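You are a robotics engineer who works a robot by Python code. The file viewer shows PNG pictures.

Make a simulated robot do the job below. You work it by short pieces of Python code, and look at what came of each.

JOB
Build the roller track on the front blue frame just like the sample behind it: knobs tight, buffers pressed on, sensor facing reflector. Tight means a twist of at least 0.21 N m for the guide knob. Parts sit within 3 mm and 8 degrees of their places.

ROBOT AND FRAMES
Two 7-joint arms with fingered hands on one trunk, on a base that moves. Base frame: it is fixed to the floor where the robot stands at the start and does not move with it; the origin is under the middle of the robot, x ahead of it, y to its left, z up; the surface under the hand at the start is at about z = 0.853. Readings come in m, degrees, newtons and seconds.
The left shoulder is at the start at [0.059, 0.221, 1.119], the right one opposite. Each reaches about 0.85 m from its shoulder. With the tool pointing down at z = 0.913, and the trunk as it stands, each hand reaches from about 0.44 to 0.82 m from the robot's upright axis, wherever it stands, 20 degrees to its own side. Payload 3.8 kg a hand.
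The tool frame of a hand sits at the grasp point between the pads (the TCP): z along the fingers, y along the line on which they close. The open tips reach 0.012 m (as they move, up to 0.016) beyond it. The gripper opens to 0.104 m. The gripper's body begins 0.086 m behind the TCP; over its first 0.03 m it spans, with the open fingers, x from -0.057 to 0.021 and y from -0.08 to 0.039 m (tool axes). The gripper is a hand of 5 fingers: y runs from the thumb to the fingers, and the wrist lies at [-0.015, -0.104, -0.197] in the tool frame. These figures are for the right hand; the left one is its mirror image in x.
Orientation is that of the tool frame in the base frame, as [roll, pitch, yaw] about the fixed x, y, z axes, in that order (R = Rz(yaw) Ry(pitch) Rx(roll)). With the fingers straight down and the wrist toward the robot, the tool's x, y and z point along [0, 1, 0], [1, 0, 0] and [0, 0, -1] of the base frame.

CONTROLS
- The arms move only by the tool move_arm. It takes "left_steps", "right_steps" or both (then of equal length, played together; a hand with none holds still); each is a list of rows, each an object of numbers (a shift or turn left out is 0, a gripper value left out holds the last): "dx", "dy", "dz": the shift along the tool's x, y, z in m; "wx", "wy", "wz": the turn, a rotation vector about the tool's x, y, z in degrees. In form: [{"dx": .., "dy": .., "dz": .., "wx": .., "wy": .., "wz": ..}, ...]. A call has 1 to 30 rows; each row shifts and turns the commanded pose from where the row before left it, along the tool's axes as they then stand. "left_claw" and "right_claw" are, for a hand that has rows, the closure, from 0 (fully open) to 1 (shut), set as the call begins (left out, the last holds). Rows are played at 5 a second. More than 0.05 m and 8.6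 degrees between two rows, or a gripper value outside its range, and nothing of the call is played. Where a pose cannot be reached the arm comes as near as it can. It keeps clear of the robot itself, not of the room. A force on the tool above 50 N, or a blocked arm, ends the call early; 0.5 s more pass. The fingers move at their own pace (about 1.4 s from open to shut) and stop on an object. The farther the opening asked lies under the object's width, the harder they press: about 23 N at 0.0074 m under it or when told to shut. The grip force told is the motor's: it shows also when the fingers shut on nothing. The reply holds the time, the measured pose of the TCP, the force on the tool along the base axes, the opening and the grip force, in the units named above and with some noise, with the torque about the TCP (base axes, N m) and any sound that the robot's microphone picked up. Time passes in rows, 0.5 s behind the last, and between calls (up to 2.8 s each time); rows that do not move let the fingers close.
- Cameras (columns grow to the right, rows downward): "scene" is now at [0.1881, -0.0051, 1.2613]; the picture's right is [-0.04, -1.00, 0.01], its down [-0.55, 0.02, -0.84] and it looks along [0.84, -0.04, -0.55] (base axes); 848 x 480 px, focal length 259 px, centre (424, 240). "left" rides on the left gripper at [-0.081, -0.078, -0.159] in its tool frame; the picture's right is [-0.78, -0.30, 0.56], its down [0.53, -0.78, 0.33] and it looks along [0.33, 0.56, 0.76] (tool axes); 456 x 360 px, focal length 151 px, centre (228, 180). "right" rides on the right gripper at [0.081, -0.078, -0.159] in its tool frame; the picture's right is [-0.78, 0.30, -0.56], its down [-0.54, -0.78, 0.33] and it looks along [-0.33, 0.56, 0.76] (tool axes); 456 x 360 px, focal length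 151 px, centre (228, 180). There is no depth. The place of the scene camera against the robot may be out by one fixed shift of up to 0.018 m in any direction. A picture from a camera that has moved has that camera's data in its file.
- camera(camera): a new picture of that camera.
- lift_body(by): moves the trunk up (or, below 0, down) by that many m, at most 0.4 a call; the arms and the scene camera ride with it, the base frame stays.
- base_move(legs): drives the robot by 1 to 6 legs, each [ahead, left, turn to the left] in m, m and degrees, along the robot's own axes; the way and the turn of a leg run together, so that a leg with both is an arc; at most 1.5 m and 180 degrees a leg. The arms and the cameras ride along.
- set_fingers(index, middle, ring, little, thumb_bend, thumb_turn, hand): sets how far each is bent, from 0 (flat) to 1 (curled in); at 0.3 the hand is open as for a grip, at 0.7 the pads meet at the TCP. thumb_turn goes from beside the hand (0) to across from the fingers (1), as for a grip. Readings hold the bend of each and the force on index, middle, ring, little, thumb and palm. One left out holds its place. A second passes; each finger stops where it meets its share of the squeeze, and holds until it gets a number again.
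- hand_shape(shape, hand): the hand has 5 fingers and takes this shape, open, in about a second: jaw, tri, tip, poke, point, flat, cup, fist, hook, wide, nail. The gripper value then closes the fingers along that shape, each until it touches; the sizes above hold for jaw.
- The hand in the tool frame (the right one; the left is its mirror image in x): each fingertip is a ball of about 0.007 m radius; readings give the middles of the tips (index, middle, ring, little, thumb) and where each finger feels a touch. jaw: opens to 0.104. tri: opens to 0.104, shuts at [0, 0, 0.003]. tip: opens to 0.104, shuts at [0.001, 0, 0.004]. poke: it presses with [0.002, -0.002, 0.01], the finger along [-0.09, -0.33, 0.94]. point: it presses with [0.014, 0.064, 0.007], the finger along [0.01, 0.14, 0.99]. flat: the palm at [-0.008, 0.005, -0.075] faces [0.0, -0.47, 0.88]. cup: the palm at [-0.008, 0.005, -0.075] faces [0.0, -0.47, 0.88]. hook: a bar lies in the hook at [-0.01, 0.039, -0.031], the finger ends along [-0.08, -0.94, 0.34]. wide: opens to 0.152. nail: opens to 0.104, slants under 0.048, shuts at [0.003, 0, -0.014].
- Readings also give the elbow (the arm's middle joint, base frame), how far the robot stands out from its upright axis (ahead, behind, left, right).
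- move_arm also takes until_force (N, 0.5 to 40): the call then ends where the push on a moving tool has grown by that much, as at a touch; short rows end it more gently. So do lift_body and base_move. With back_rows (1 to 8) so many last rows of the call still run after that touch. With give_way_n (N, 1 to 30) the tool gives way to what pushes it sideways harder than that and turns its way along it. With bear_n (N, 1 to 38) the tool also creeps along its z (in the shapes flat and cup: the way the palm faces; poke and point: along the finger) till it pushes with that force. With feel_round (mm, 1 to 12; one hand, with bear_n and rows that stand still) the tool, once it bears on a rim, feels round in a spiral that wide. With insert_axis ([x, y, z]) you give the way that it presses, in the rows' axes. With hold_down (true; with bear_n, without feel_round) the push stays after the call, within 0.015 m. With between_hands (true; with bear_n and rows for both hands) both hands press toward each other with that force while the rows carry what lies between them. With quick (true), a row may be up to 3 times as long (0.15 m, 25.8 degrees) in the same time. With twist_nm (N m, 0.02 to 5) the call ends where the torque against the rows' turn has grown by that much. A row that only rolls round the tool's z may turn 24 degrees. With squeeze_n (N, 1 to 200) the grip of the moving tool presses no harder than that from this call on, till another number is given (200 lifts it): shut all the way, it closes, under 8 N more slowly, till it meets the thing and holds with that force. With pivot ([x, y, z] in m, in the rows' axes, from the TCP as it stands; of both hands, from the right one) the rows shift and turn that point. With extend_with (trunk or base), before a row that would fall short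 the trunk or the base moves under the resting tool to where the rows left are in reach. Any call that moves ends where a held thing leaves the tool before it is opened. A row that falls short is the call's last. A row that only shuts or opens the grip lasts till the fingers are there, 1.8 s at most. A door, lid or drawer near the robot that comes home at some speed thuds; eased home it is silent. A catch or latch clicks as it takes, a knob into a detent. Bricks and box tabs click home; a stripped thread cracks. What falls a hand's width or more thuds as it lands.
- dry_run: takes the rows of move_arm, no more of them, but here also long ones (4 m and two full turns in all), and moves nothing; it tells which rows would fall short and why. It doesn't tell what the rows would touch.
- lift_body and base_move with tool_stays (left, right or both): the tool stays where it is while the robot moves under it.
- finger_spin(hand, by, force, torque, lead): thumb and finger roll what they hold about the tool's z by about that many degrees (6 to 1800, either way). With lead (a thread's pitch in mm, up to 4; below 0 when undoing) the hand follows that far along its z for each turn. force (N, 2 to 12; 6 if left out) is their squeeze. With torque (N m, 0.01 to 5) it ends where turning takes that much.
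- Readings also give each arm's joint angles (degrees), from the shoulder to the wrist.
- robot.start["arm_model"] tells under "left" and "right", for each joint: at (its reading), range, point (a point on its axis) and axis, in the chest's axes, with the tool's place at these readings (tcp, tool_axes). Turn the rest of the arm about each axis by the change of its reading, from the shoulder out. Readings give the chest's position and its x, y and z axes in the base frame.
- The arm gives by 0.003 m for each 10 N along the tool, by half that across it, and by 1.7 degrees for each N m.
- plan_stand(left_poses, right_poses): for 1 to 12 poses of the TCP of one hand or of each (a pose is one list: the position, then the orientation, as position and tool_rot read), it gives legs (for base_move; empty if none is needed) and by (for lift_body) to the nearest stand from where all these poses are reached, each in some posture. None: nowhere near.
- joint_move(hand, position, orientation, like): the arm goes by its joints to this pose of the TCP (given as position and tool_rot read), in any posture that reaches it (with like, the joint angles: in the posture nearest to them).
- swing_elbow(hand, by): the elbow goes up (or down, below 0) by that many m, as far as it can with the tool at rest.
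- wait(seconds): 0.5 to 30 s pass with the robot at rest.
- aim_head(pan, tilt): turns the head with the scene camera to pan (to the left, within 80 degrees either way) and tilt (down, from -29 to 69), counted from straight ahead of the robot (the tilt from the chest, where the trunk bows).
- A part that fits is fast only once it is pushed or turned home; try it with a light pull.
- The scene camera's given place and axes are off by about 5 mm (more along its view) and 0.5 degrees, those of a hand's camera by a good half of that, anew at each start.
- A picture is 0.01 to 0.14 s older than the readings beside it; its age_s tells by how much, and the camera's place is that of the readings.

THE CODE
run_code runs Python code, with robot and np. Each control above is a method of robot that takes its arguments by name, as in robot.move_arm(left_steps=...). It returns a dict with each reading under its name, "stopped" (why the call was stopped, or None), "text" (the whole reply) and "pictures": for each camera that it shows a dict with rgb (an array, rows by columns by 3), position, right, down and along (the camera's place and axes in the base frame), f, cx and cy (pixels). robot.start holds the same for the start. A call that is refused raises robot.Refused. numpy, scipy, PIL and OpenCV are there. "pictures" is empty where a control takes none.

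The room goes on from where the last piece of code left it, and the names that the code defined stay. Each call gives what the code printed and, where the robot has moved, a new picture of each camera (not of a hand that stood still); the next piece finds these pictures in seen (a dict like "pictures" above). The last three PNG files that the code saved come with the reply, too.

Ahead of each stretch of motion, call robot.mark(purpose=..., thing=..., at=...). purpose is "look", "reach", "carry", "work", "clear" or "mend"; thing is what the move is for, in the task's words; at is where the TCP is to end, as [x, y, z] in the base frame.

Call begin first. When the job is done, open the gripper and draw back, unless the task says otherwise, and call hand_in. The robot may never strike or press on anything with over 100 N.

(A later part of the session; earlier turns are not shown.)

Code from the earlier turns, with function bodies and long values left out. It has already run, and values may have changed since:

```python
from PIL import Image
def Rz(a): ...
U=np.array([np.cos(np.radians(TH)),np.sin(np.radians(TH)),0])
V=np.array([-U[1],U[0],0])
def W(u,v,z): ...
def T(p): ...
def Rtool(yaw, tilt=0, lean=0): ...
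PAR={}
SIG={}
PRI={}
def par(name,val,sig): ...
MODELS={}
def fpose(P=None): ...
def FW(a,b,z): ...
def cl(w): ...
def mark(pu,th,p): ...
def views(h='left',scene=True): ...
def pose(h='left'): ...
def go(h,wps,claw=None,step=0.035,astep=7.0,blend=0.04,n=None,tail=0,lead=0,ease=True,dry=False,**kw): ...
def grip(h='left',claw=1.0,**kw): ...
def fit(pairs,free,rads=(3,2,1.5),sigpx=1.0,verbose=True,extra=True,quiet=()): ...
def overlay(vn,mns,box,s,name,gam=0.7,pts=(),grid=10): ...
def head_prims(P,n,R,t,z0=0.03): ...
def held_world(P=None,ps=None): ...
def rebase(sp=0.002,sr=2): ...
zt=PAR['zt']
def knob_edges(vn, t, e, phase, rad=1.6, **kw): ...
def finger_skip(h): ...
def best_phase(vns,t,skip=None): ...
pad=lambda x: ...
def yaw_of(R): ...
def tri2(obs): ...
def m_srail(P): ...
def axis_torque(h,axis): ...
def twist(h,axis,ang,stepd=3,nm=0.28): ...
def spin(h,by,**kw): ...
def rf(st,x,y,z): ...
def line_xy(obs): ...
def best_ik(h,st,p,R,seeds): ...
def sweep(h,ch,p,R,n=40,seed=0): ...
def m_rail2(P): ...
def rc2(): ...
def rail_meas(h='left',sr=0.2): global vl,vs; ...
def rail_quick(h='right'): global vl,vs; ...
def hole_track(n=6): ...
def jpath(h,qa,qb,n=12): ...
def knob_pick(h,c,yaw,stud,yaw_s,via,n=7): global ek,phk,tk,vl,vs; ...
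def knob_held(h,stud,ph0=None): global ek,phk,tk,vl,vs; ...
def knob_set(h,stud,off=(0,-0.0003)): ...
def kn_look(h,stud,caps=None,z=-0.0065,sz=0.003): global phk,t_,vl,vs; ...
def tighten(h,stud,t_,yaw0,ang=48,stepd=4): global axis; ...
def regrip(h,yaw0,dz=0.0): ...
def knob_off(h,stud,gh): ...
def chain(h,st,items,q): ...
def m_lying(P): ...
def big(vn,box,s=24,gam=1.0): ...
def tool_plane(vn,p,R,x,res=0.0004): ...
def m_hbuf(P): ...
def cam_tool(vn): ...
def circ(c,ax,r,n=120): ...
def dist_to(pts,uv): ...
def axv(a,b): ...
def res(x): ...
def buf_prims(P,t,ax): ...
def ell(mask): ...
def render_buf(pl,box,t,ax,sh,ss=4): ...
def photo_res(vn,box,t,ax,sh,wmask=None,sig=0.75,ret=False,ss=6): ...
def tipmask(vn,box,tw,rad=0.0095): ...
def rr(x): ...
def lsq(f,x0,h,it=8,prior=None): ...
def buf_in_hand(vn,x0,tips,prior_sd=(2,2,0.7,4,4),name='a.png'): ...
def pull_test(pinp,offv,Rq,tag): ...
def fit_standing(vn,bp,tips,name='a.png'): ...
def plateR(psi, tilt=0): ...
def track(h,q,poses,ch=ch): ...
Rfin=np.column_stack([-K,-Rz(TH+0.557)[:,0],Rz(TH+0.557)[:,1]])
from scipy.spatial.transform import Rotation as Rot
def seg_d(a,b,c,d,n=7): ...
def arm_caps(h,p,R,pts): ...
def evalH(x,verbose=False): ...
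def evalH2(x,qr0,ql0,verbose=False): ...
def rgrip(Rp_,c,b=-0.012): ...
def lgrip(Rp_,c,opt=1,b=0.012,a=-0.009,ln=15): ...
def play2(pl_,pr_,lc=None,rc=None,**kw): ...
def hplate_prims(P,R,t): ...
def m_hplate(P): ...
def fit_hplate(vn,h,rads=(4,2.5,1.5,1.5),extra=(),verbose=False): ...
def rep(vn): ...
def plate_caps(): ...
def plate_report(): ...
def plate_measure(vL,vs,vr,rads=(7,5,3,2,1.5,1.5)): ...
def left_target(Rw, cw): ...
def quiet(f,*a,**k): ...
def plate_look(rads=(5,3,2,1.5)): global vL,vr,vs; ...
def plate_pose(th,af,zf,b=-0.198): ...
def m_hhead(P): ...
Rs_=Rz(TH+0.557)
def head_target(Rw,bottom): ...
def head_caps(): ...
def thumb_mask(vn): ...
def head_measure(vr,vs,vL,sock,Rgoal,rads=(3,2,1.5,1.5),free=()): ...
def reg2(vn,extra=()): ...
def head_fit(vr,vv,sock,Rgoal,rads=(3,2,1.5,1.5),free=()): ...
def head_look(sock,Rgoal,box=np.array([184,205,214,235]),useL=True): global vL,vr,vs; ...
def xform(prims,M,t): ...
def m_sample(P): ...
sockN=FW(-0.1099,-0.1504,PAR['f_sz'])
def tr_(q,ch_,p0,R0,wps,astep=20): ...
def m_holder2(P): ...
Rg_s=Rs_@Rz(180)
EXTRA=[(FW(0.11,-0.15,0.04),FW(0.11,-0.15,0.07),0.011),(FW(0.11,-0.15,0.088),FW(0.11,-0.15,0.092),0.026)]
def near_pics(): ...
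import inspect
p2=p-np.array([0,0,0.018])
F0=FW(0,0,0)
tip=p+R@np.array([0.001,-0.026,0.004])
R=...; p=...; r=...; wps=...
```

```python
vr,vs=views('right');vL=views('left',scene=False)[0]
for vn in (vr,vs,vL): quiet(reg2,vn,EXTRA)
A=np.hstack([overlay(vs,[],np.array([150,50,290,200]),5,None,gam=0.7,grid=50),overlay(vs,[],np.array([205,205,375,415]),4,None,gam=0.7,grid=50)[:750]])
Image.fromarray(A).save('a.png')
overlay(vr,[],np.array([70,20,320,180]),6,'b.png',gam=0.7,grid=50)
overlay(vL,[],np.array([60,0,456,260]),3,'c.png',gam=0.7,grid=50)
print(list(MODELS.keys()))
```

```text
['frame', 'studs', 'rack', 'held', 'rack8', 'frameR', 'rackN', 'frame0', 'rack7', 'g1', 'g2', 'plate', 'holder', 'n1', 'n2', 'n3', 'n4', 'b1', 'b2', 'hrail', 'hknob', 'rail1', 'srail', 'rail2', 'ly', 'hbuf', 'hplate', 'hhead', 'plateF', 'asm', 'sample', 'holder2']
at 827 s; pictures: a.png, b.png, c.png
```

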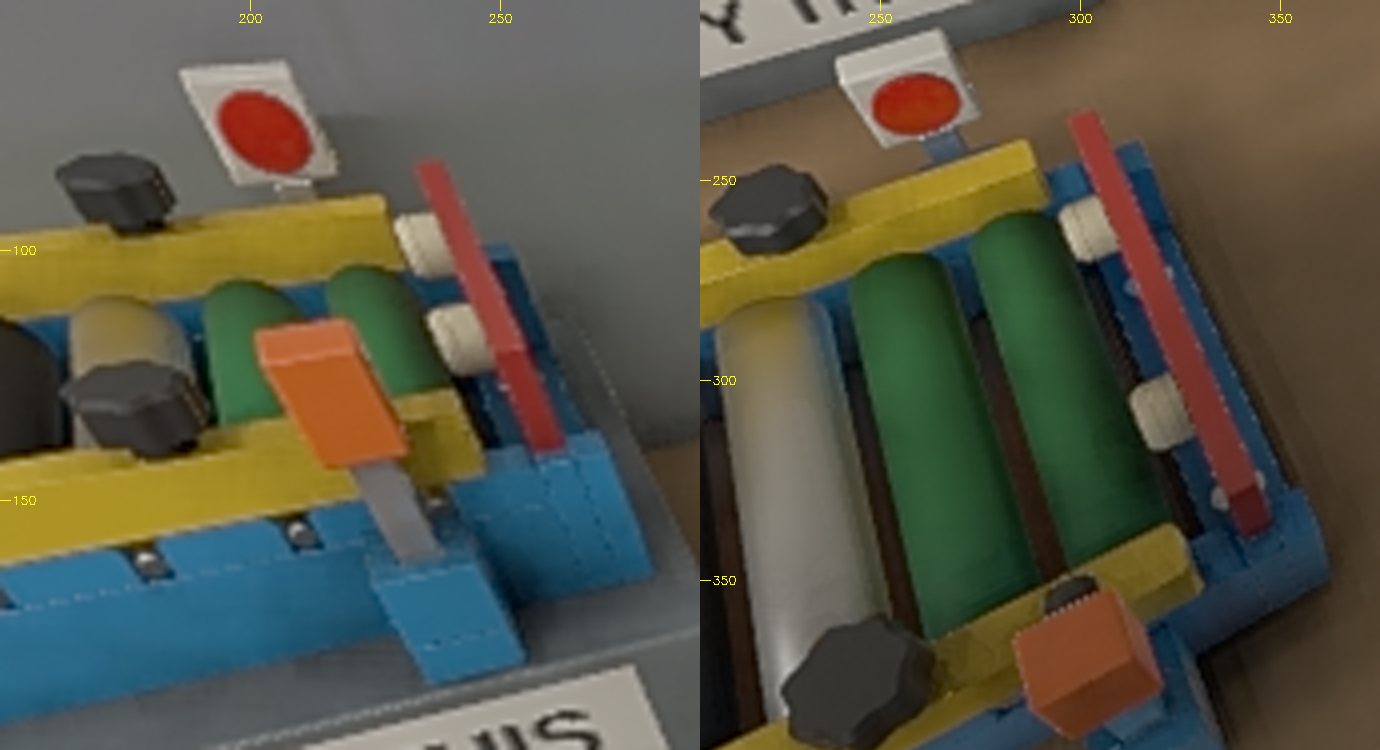

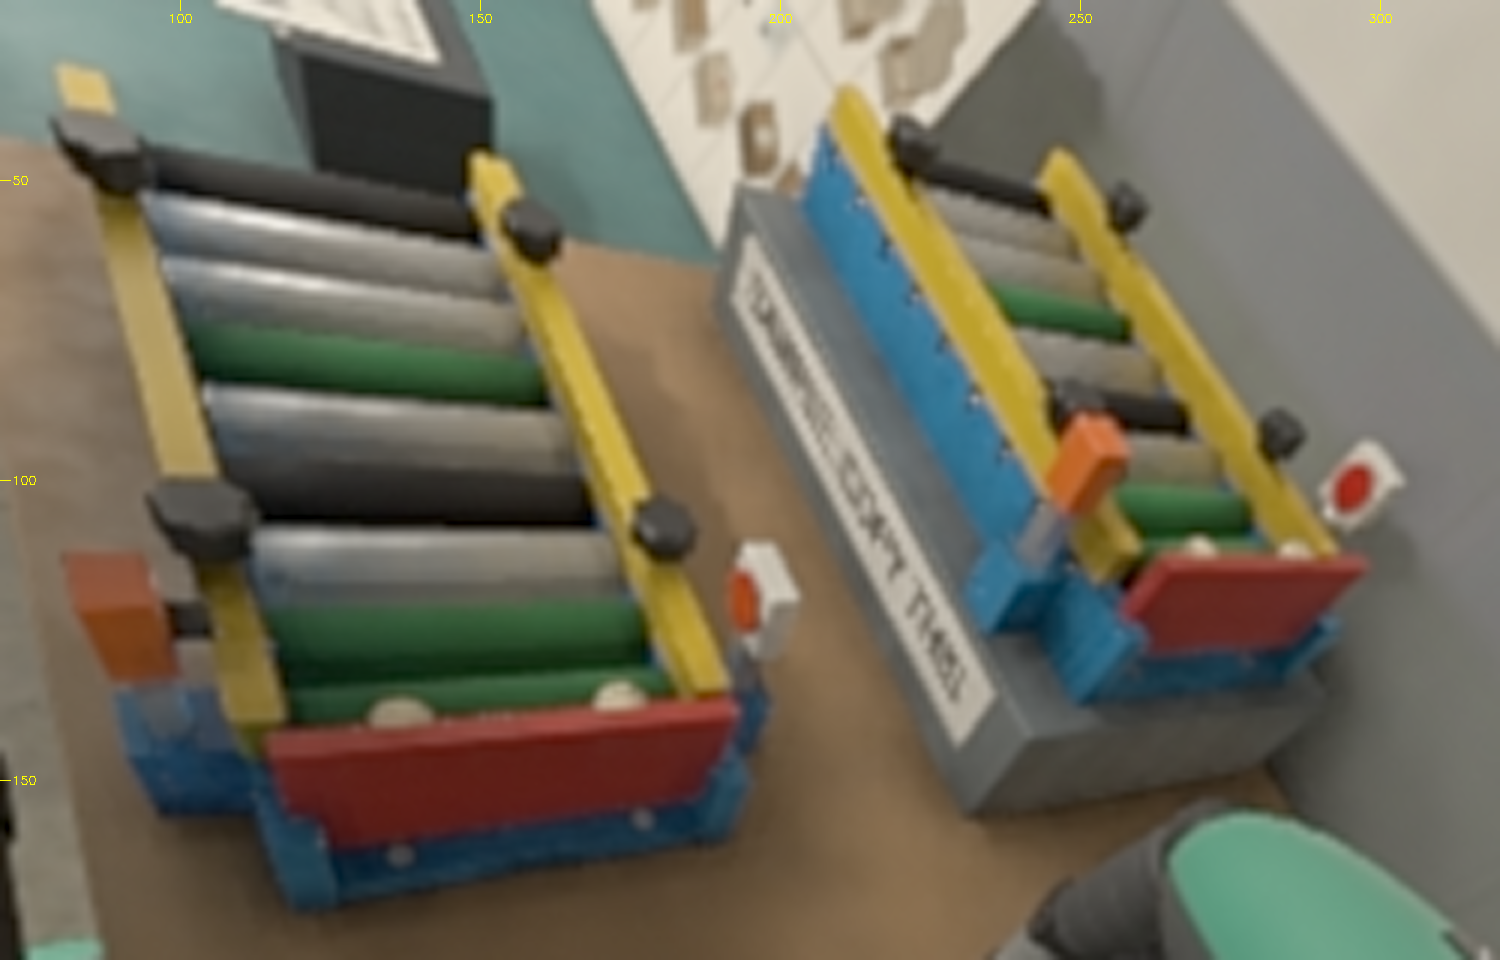

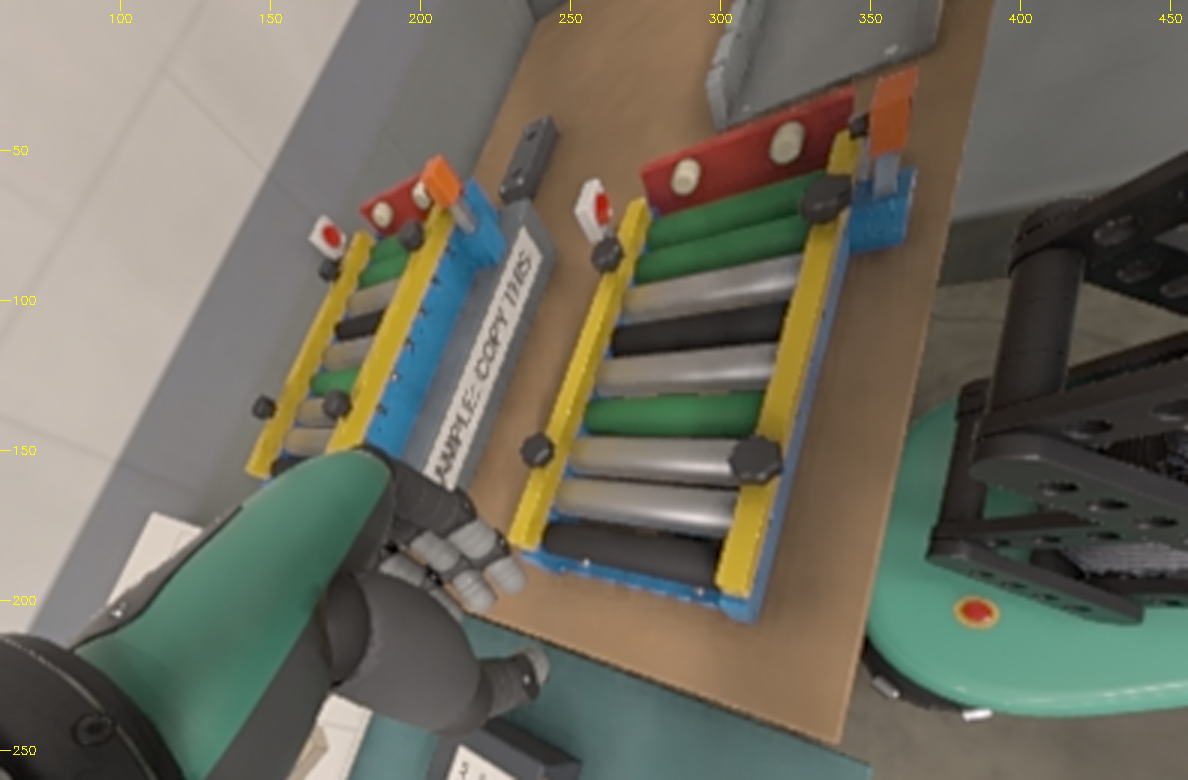

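```python
rebase(0.003,3);fit([(v,'hhead') for v in (vr,vs,vL)],['j_*'],rads=(3,2,1.5,1.5))
Rw,tw_=held_world();print('sensor',(Rs_.T@(tw_-sockN)*1000).round(1),'z above table',(tw_[2]-zt).round(4),T(np.degrees(Rot.from_matrix(Rw@Rg_s.T).as_rotvec())).round(2))
overlay(vs,['asm','hhead','plateF'],np.array([0,200,380,480]),4,'a.png',gam=0.7,grid=50)
overlay(vs,['sample'],np.array([0,50,300,230]),5,'b.png',gam=0.7,grid=50)
overlay(vL,['asm','hhead','plateF'],np.array([215,15,385,220]),6,'c.png',gam=0.7,grid=50)
```

```text
R189/hhead n75 0.30; S189/hhead n138 0.26; L190/hhead n91 0.29;
j_tx -0.0308(0.0005), j_rx 0.7182(0.4219), j_ty -0.0011(0.0005), j_ry 0.2052(0.3400), j_tz 0.0776(0.0004), j_rz 0.5514(0.6944)
sensor [ -0.3  -0.2 -24. ] z above table 0.0149 [-0.27  1.06  0.99]
at 827 s; pictures: a.png, b.png, c.png
```

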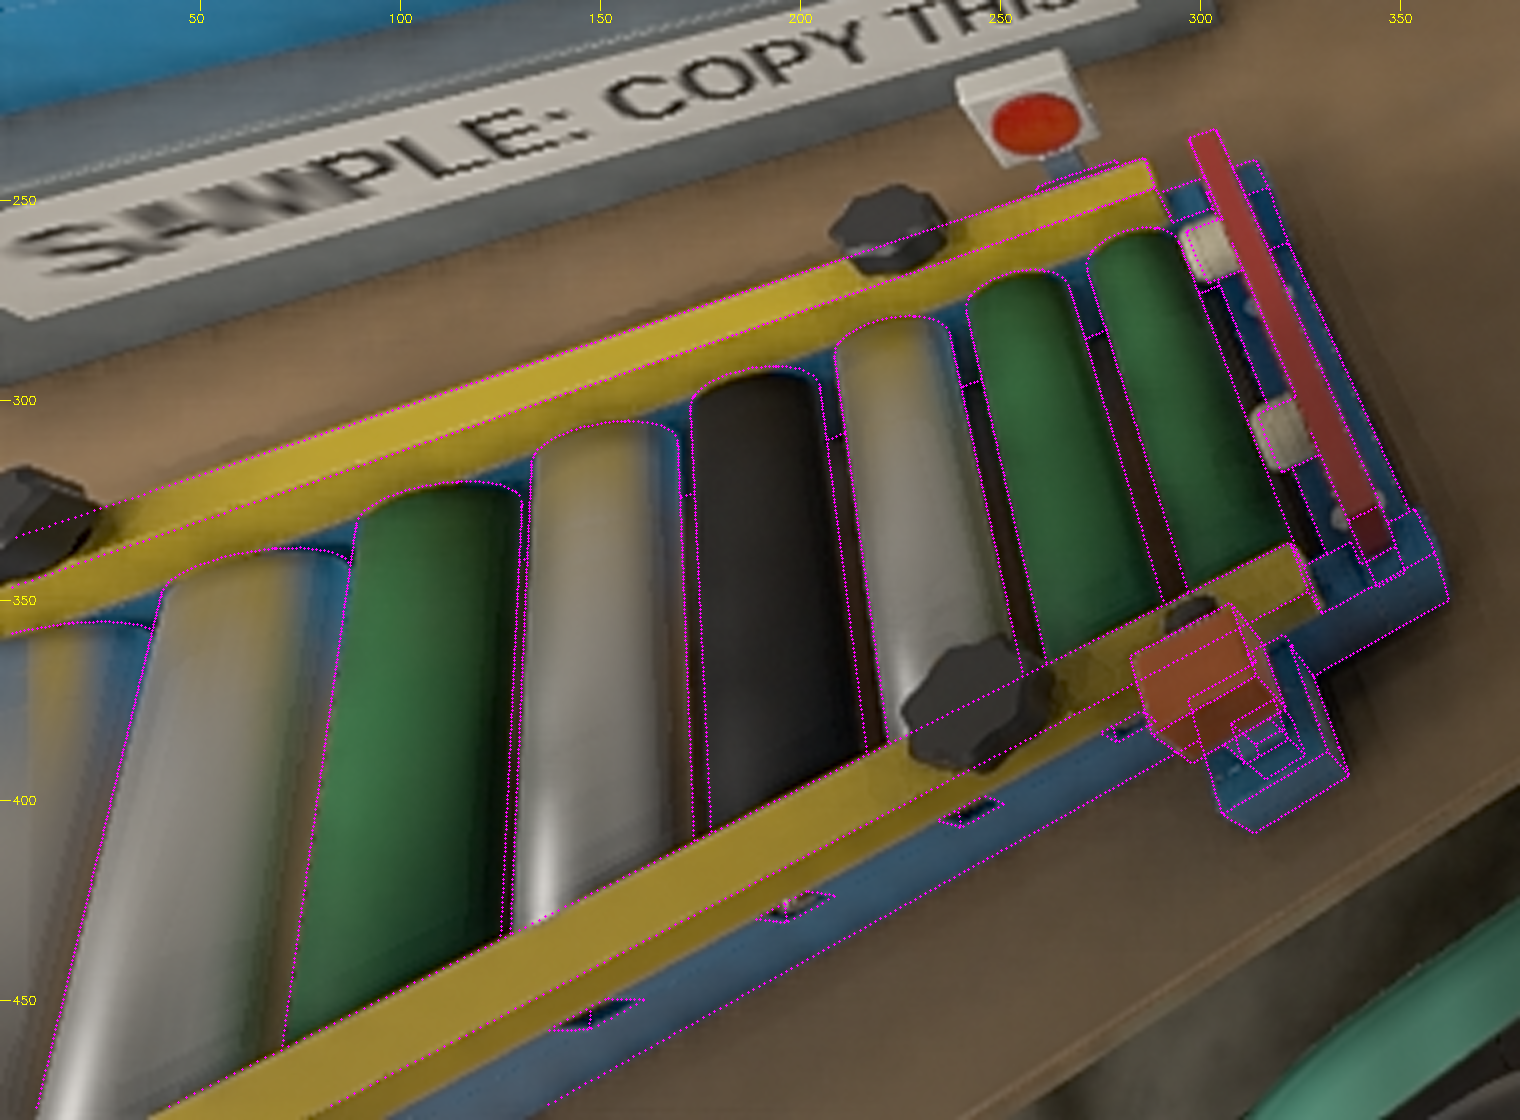

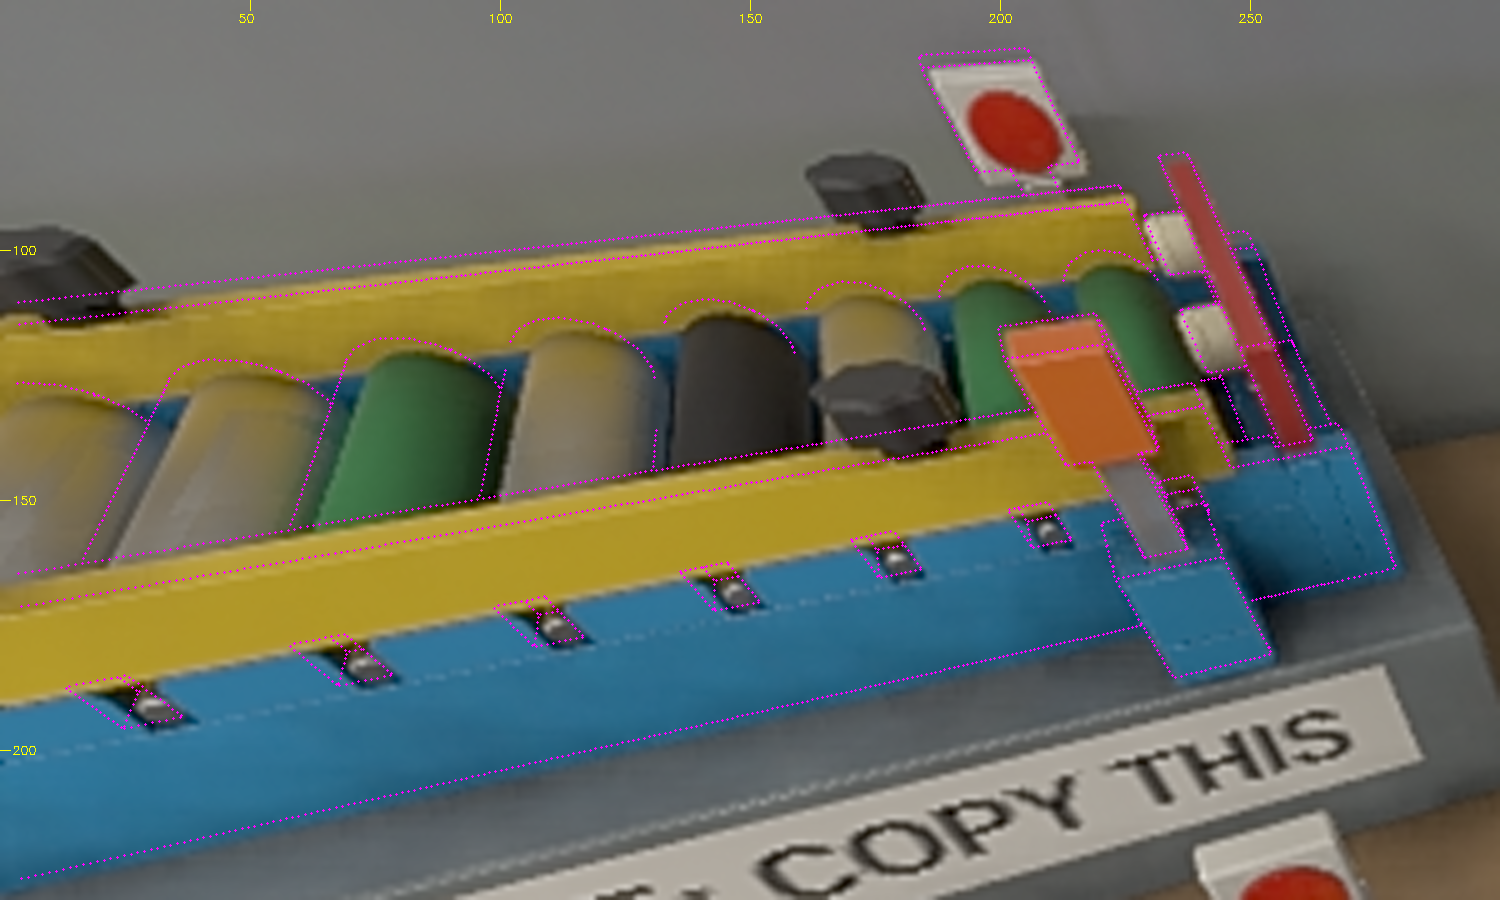

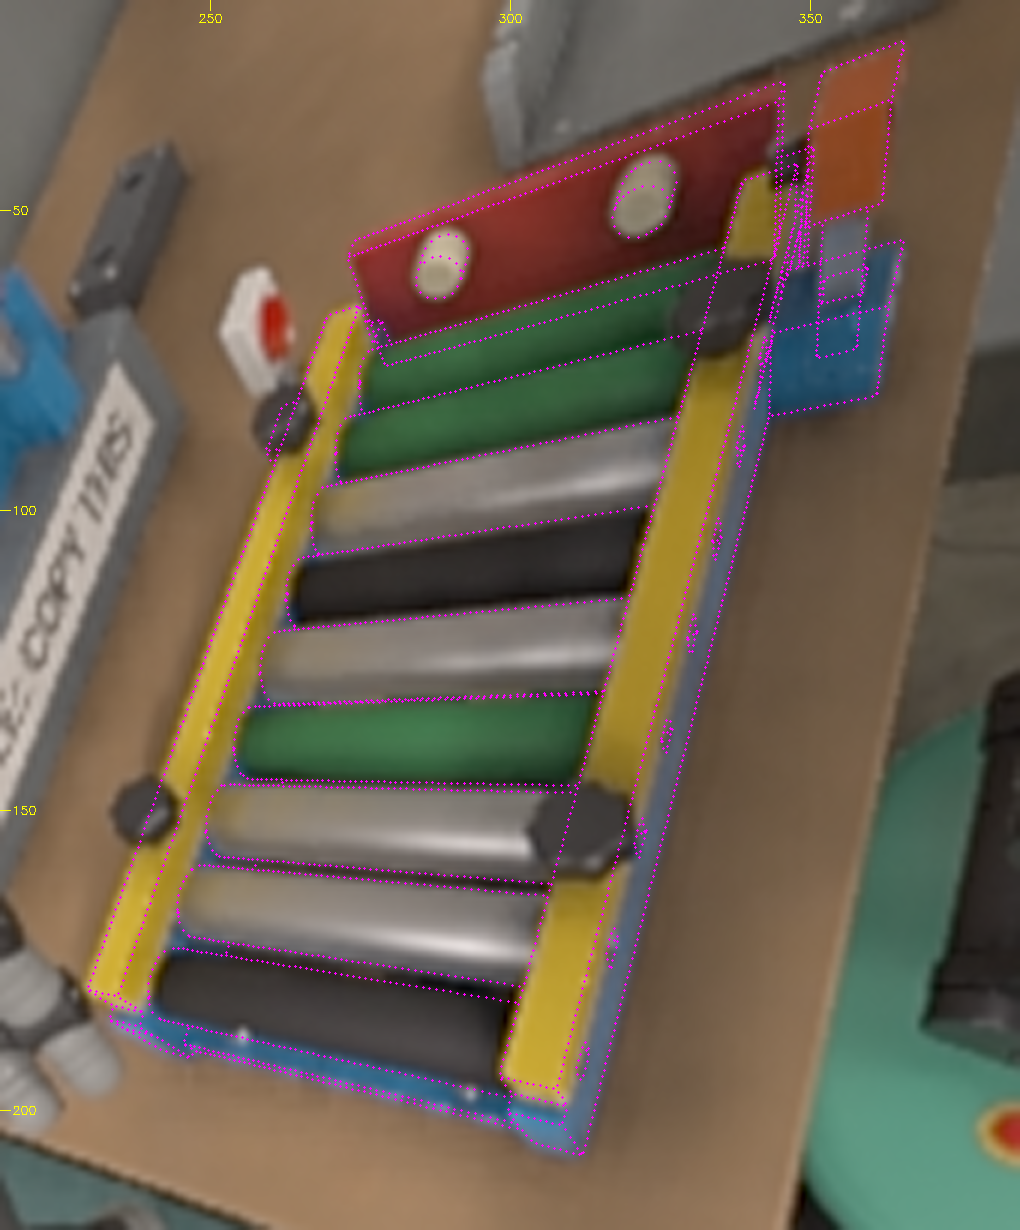

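```python
print({k:(round(float(PAR[k]),4),SIG[k],round(float(PRI[k]),4)) for k in PAR if k.startswith('m_')})
par('m_ru',0.0,1.5);par('m_rv',0.0,1.5);par('m_eb',-0.1987,0.003)
def m_sample2(P):
    Rf,tf=fpose(P);M=Rot.from_rotvec(np.radians(P['m_ru'])*U+np.radians(P['m_rv'])*V).as_matrix()@Rz(P['m_yaw']-P['f_yaw']);t=W(P['m_u'],P['m_v'],P['zt']+P['m_z'])-M@tf
    pr=MODELS['frameR'][0](P)+MODELS['rail1'][0](P)+MODELS['rail2'][0](P)+hplate_prims(P,Rfin,FW(0,P['m_eb'],P['m_ez']))
    pr+=head_prims(P,'r',Rf,FW(0.1099,-0.1504,P['m_rz']),z0=0.02)+head_prims(P,'s',Rf,FW(-0.1099,-0.1504,P['m_sz']),z0=0.02)
    return xform(pr,M,t)
MODELS['sample2']=(m_sample2,None)
for k in ('m_u','m_v','m_z'): SIG[k]=0.01;PRI[k]=PAR[k]
SIG['m_yaw']=2
ms=fit([(v,'sample2') for v in (vs,vr,vL)],['m_u','m_v','m_z','m_yaw','m_ru','m_rv'],rads=(5,4,3,2,1.5))
ms=fit([(v,'sample2') for v in (vs,vr,vL)],['m_*'],rads=(2.5,2,1.5,1.5))
overlay(vs,['sample2'],np.array([0,50,300,230]),5,'a.png',gam=0.7,grid=50)
overlay(vr,['sample2'],np.array([185,25,315,160]),8,'b.png',gam=0.7,grid=50)
overlay(vL,['sample2'],np.array([135,45,250,165]),8,'c.png',gam=0.7,grid=50)
```

```text
{'m_u': (0.895, 0.004, 0.8925), 'm_v': (0.2155, 0.004, 0.2139), 'm_z': (0.082, 0.004, 0.0819), 'm_yaw': (0.8251, 0.5, 0.45), 'm_rz': (0.0155, 0.006, 0.012), 'm_sz': (0.0134, 0.006, 0.012), 'm_ez': (0.0522, 0.003, 0.0525)}
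S189/sample2 n1832 0.36; R189/sample2 n730 0.42; L190/sample2 n553 0.39;
m_u 0.8966(0.0003), m_v 0.2142(0.0001), m_z 0.0780(0.0001), m_yaw 0.5106(0.0472), m_ru -0.1791(0.0365), m_rv 0.3661(0.0410)
S189/sample2 n1831 0.34; R189/sample2 n730 0.44; L190/sample2 n554 0.34;
m_u 0.8966(0.0003), m_v 0.2141(0.0001), m_z 0.0780(0.0001), m_yaw 0.5125(0.0472), m_rz 0.0149(0.0004), m_sz 0.0143(0.0003), m_ez 0.0543(0.0004), m_ru -0.1412(0.0395), m_rv 0.3383(0.0432), m_eb -0.1978(0.0002)
at 827 s; pictures: a.png, b.png, c.png
```

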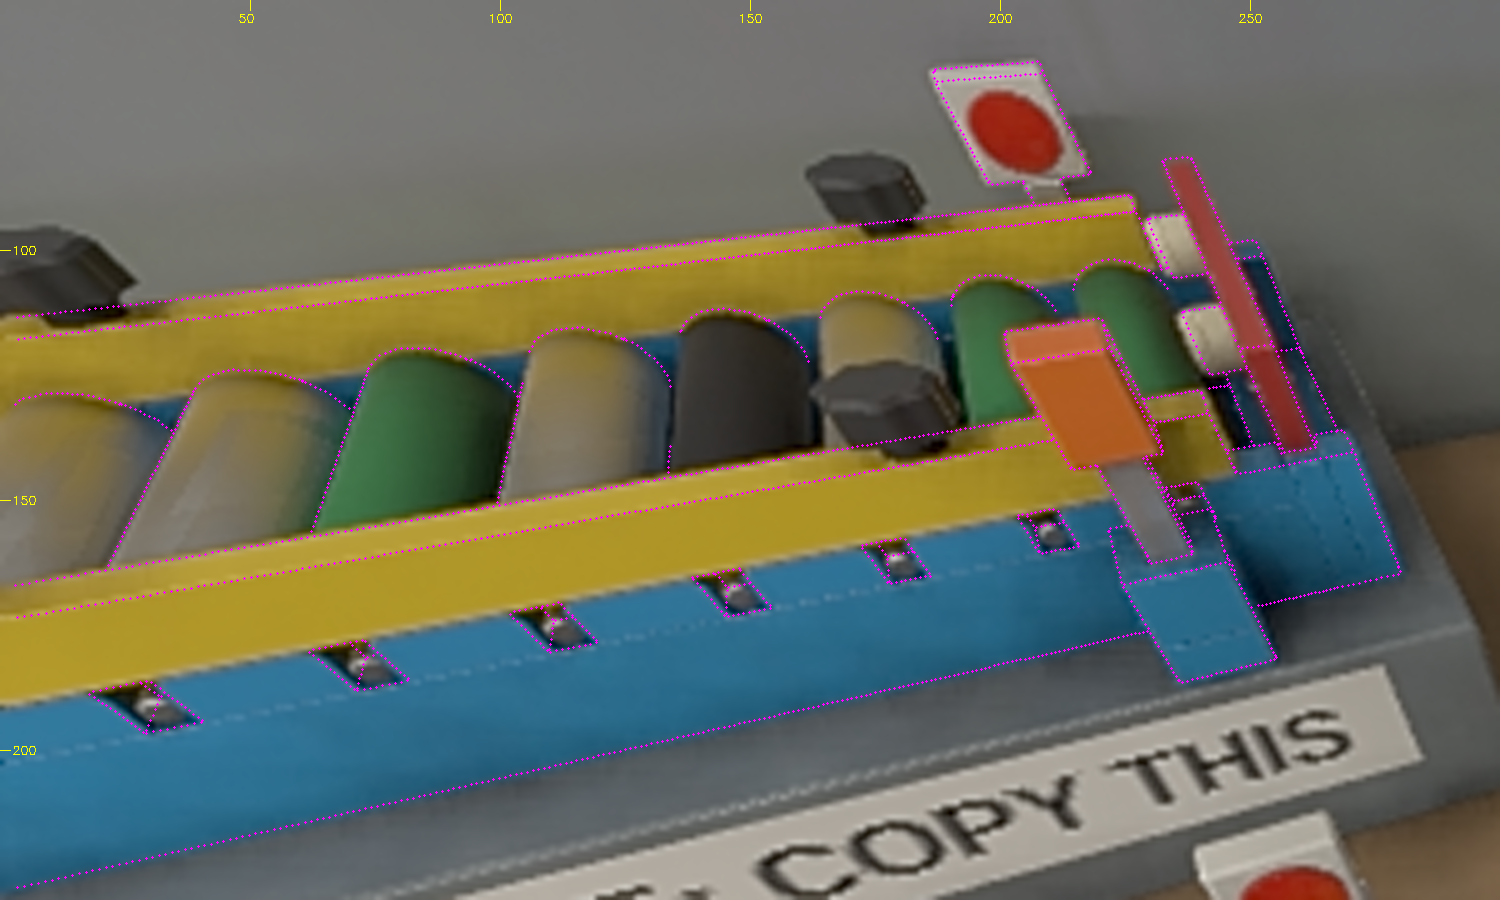

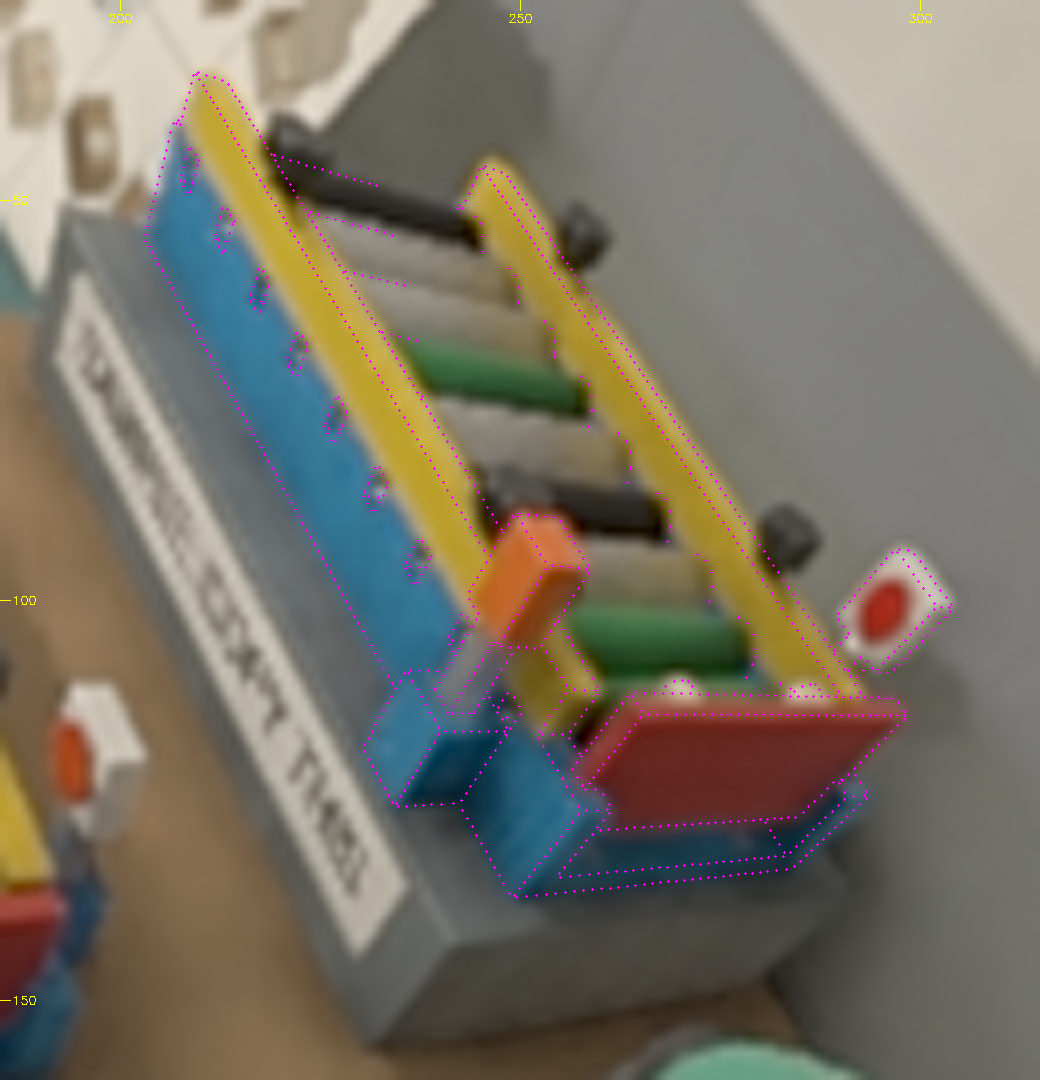

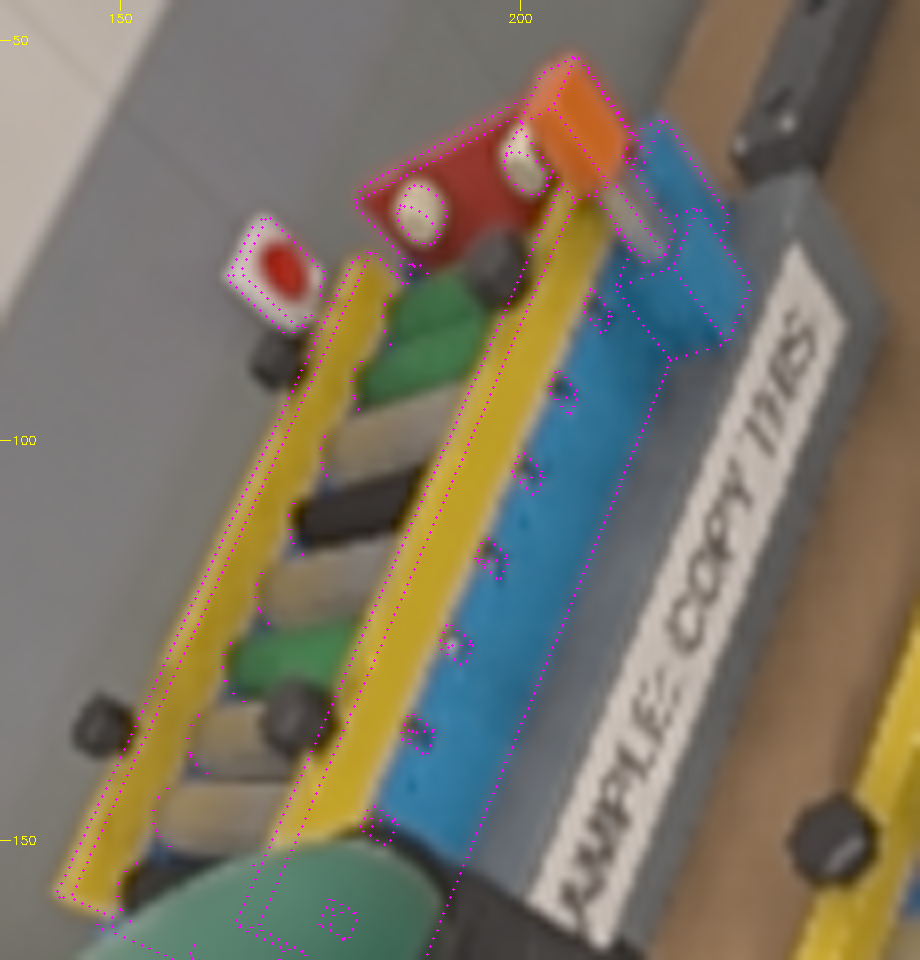

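```python
mark('clear','roller track',pose('right')[0])
r=robot.move_arm(left_steps=[{}],right_steps=[{}],left_claw=0.0,right_claw=0.0)
print(r['stopped'],r['left_grip_width'],r['right_grip_width'],r['left_position'],r['right_position'],r['left_force'],r['right_force'])
```

```text
None 0.0986 0.099 [0.4317, 0.5128, 1.063] [0.5809, -0.123, 1.0643] [-1.0, -0.1, 0.4] [-0.8, -0.3, 0.6]
at 833 s; pictures: scene, right, left
```

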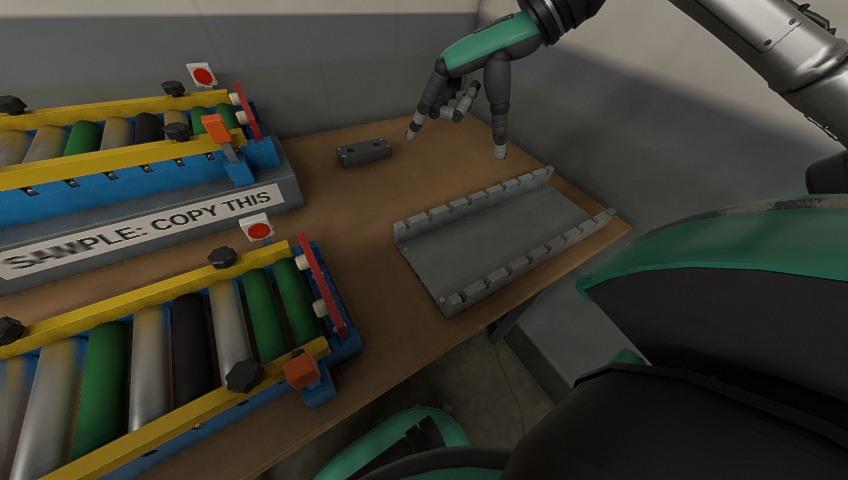

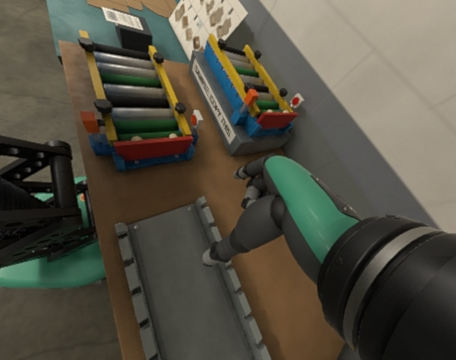

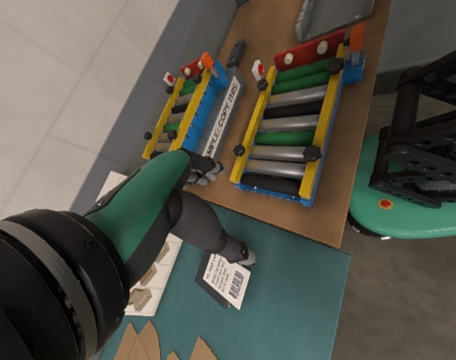

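Request:
hand_in()

```text
Handed in.
```

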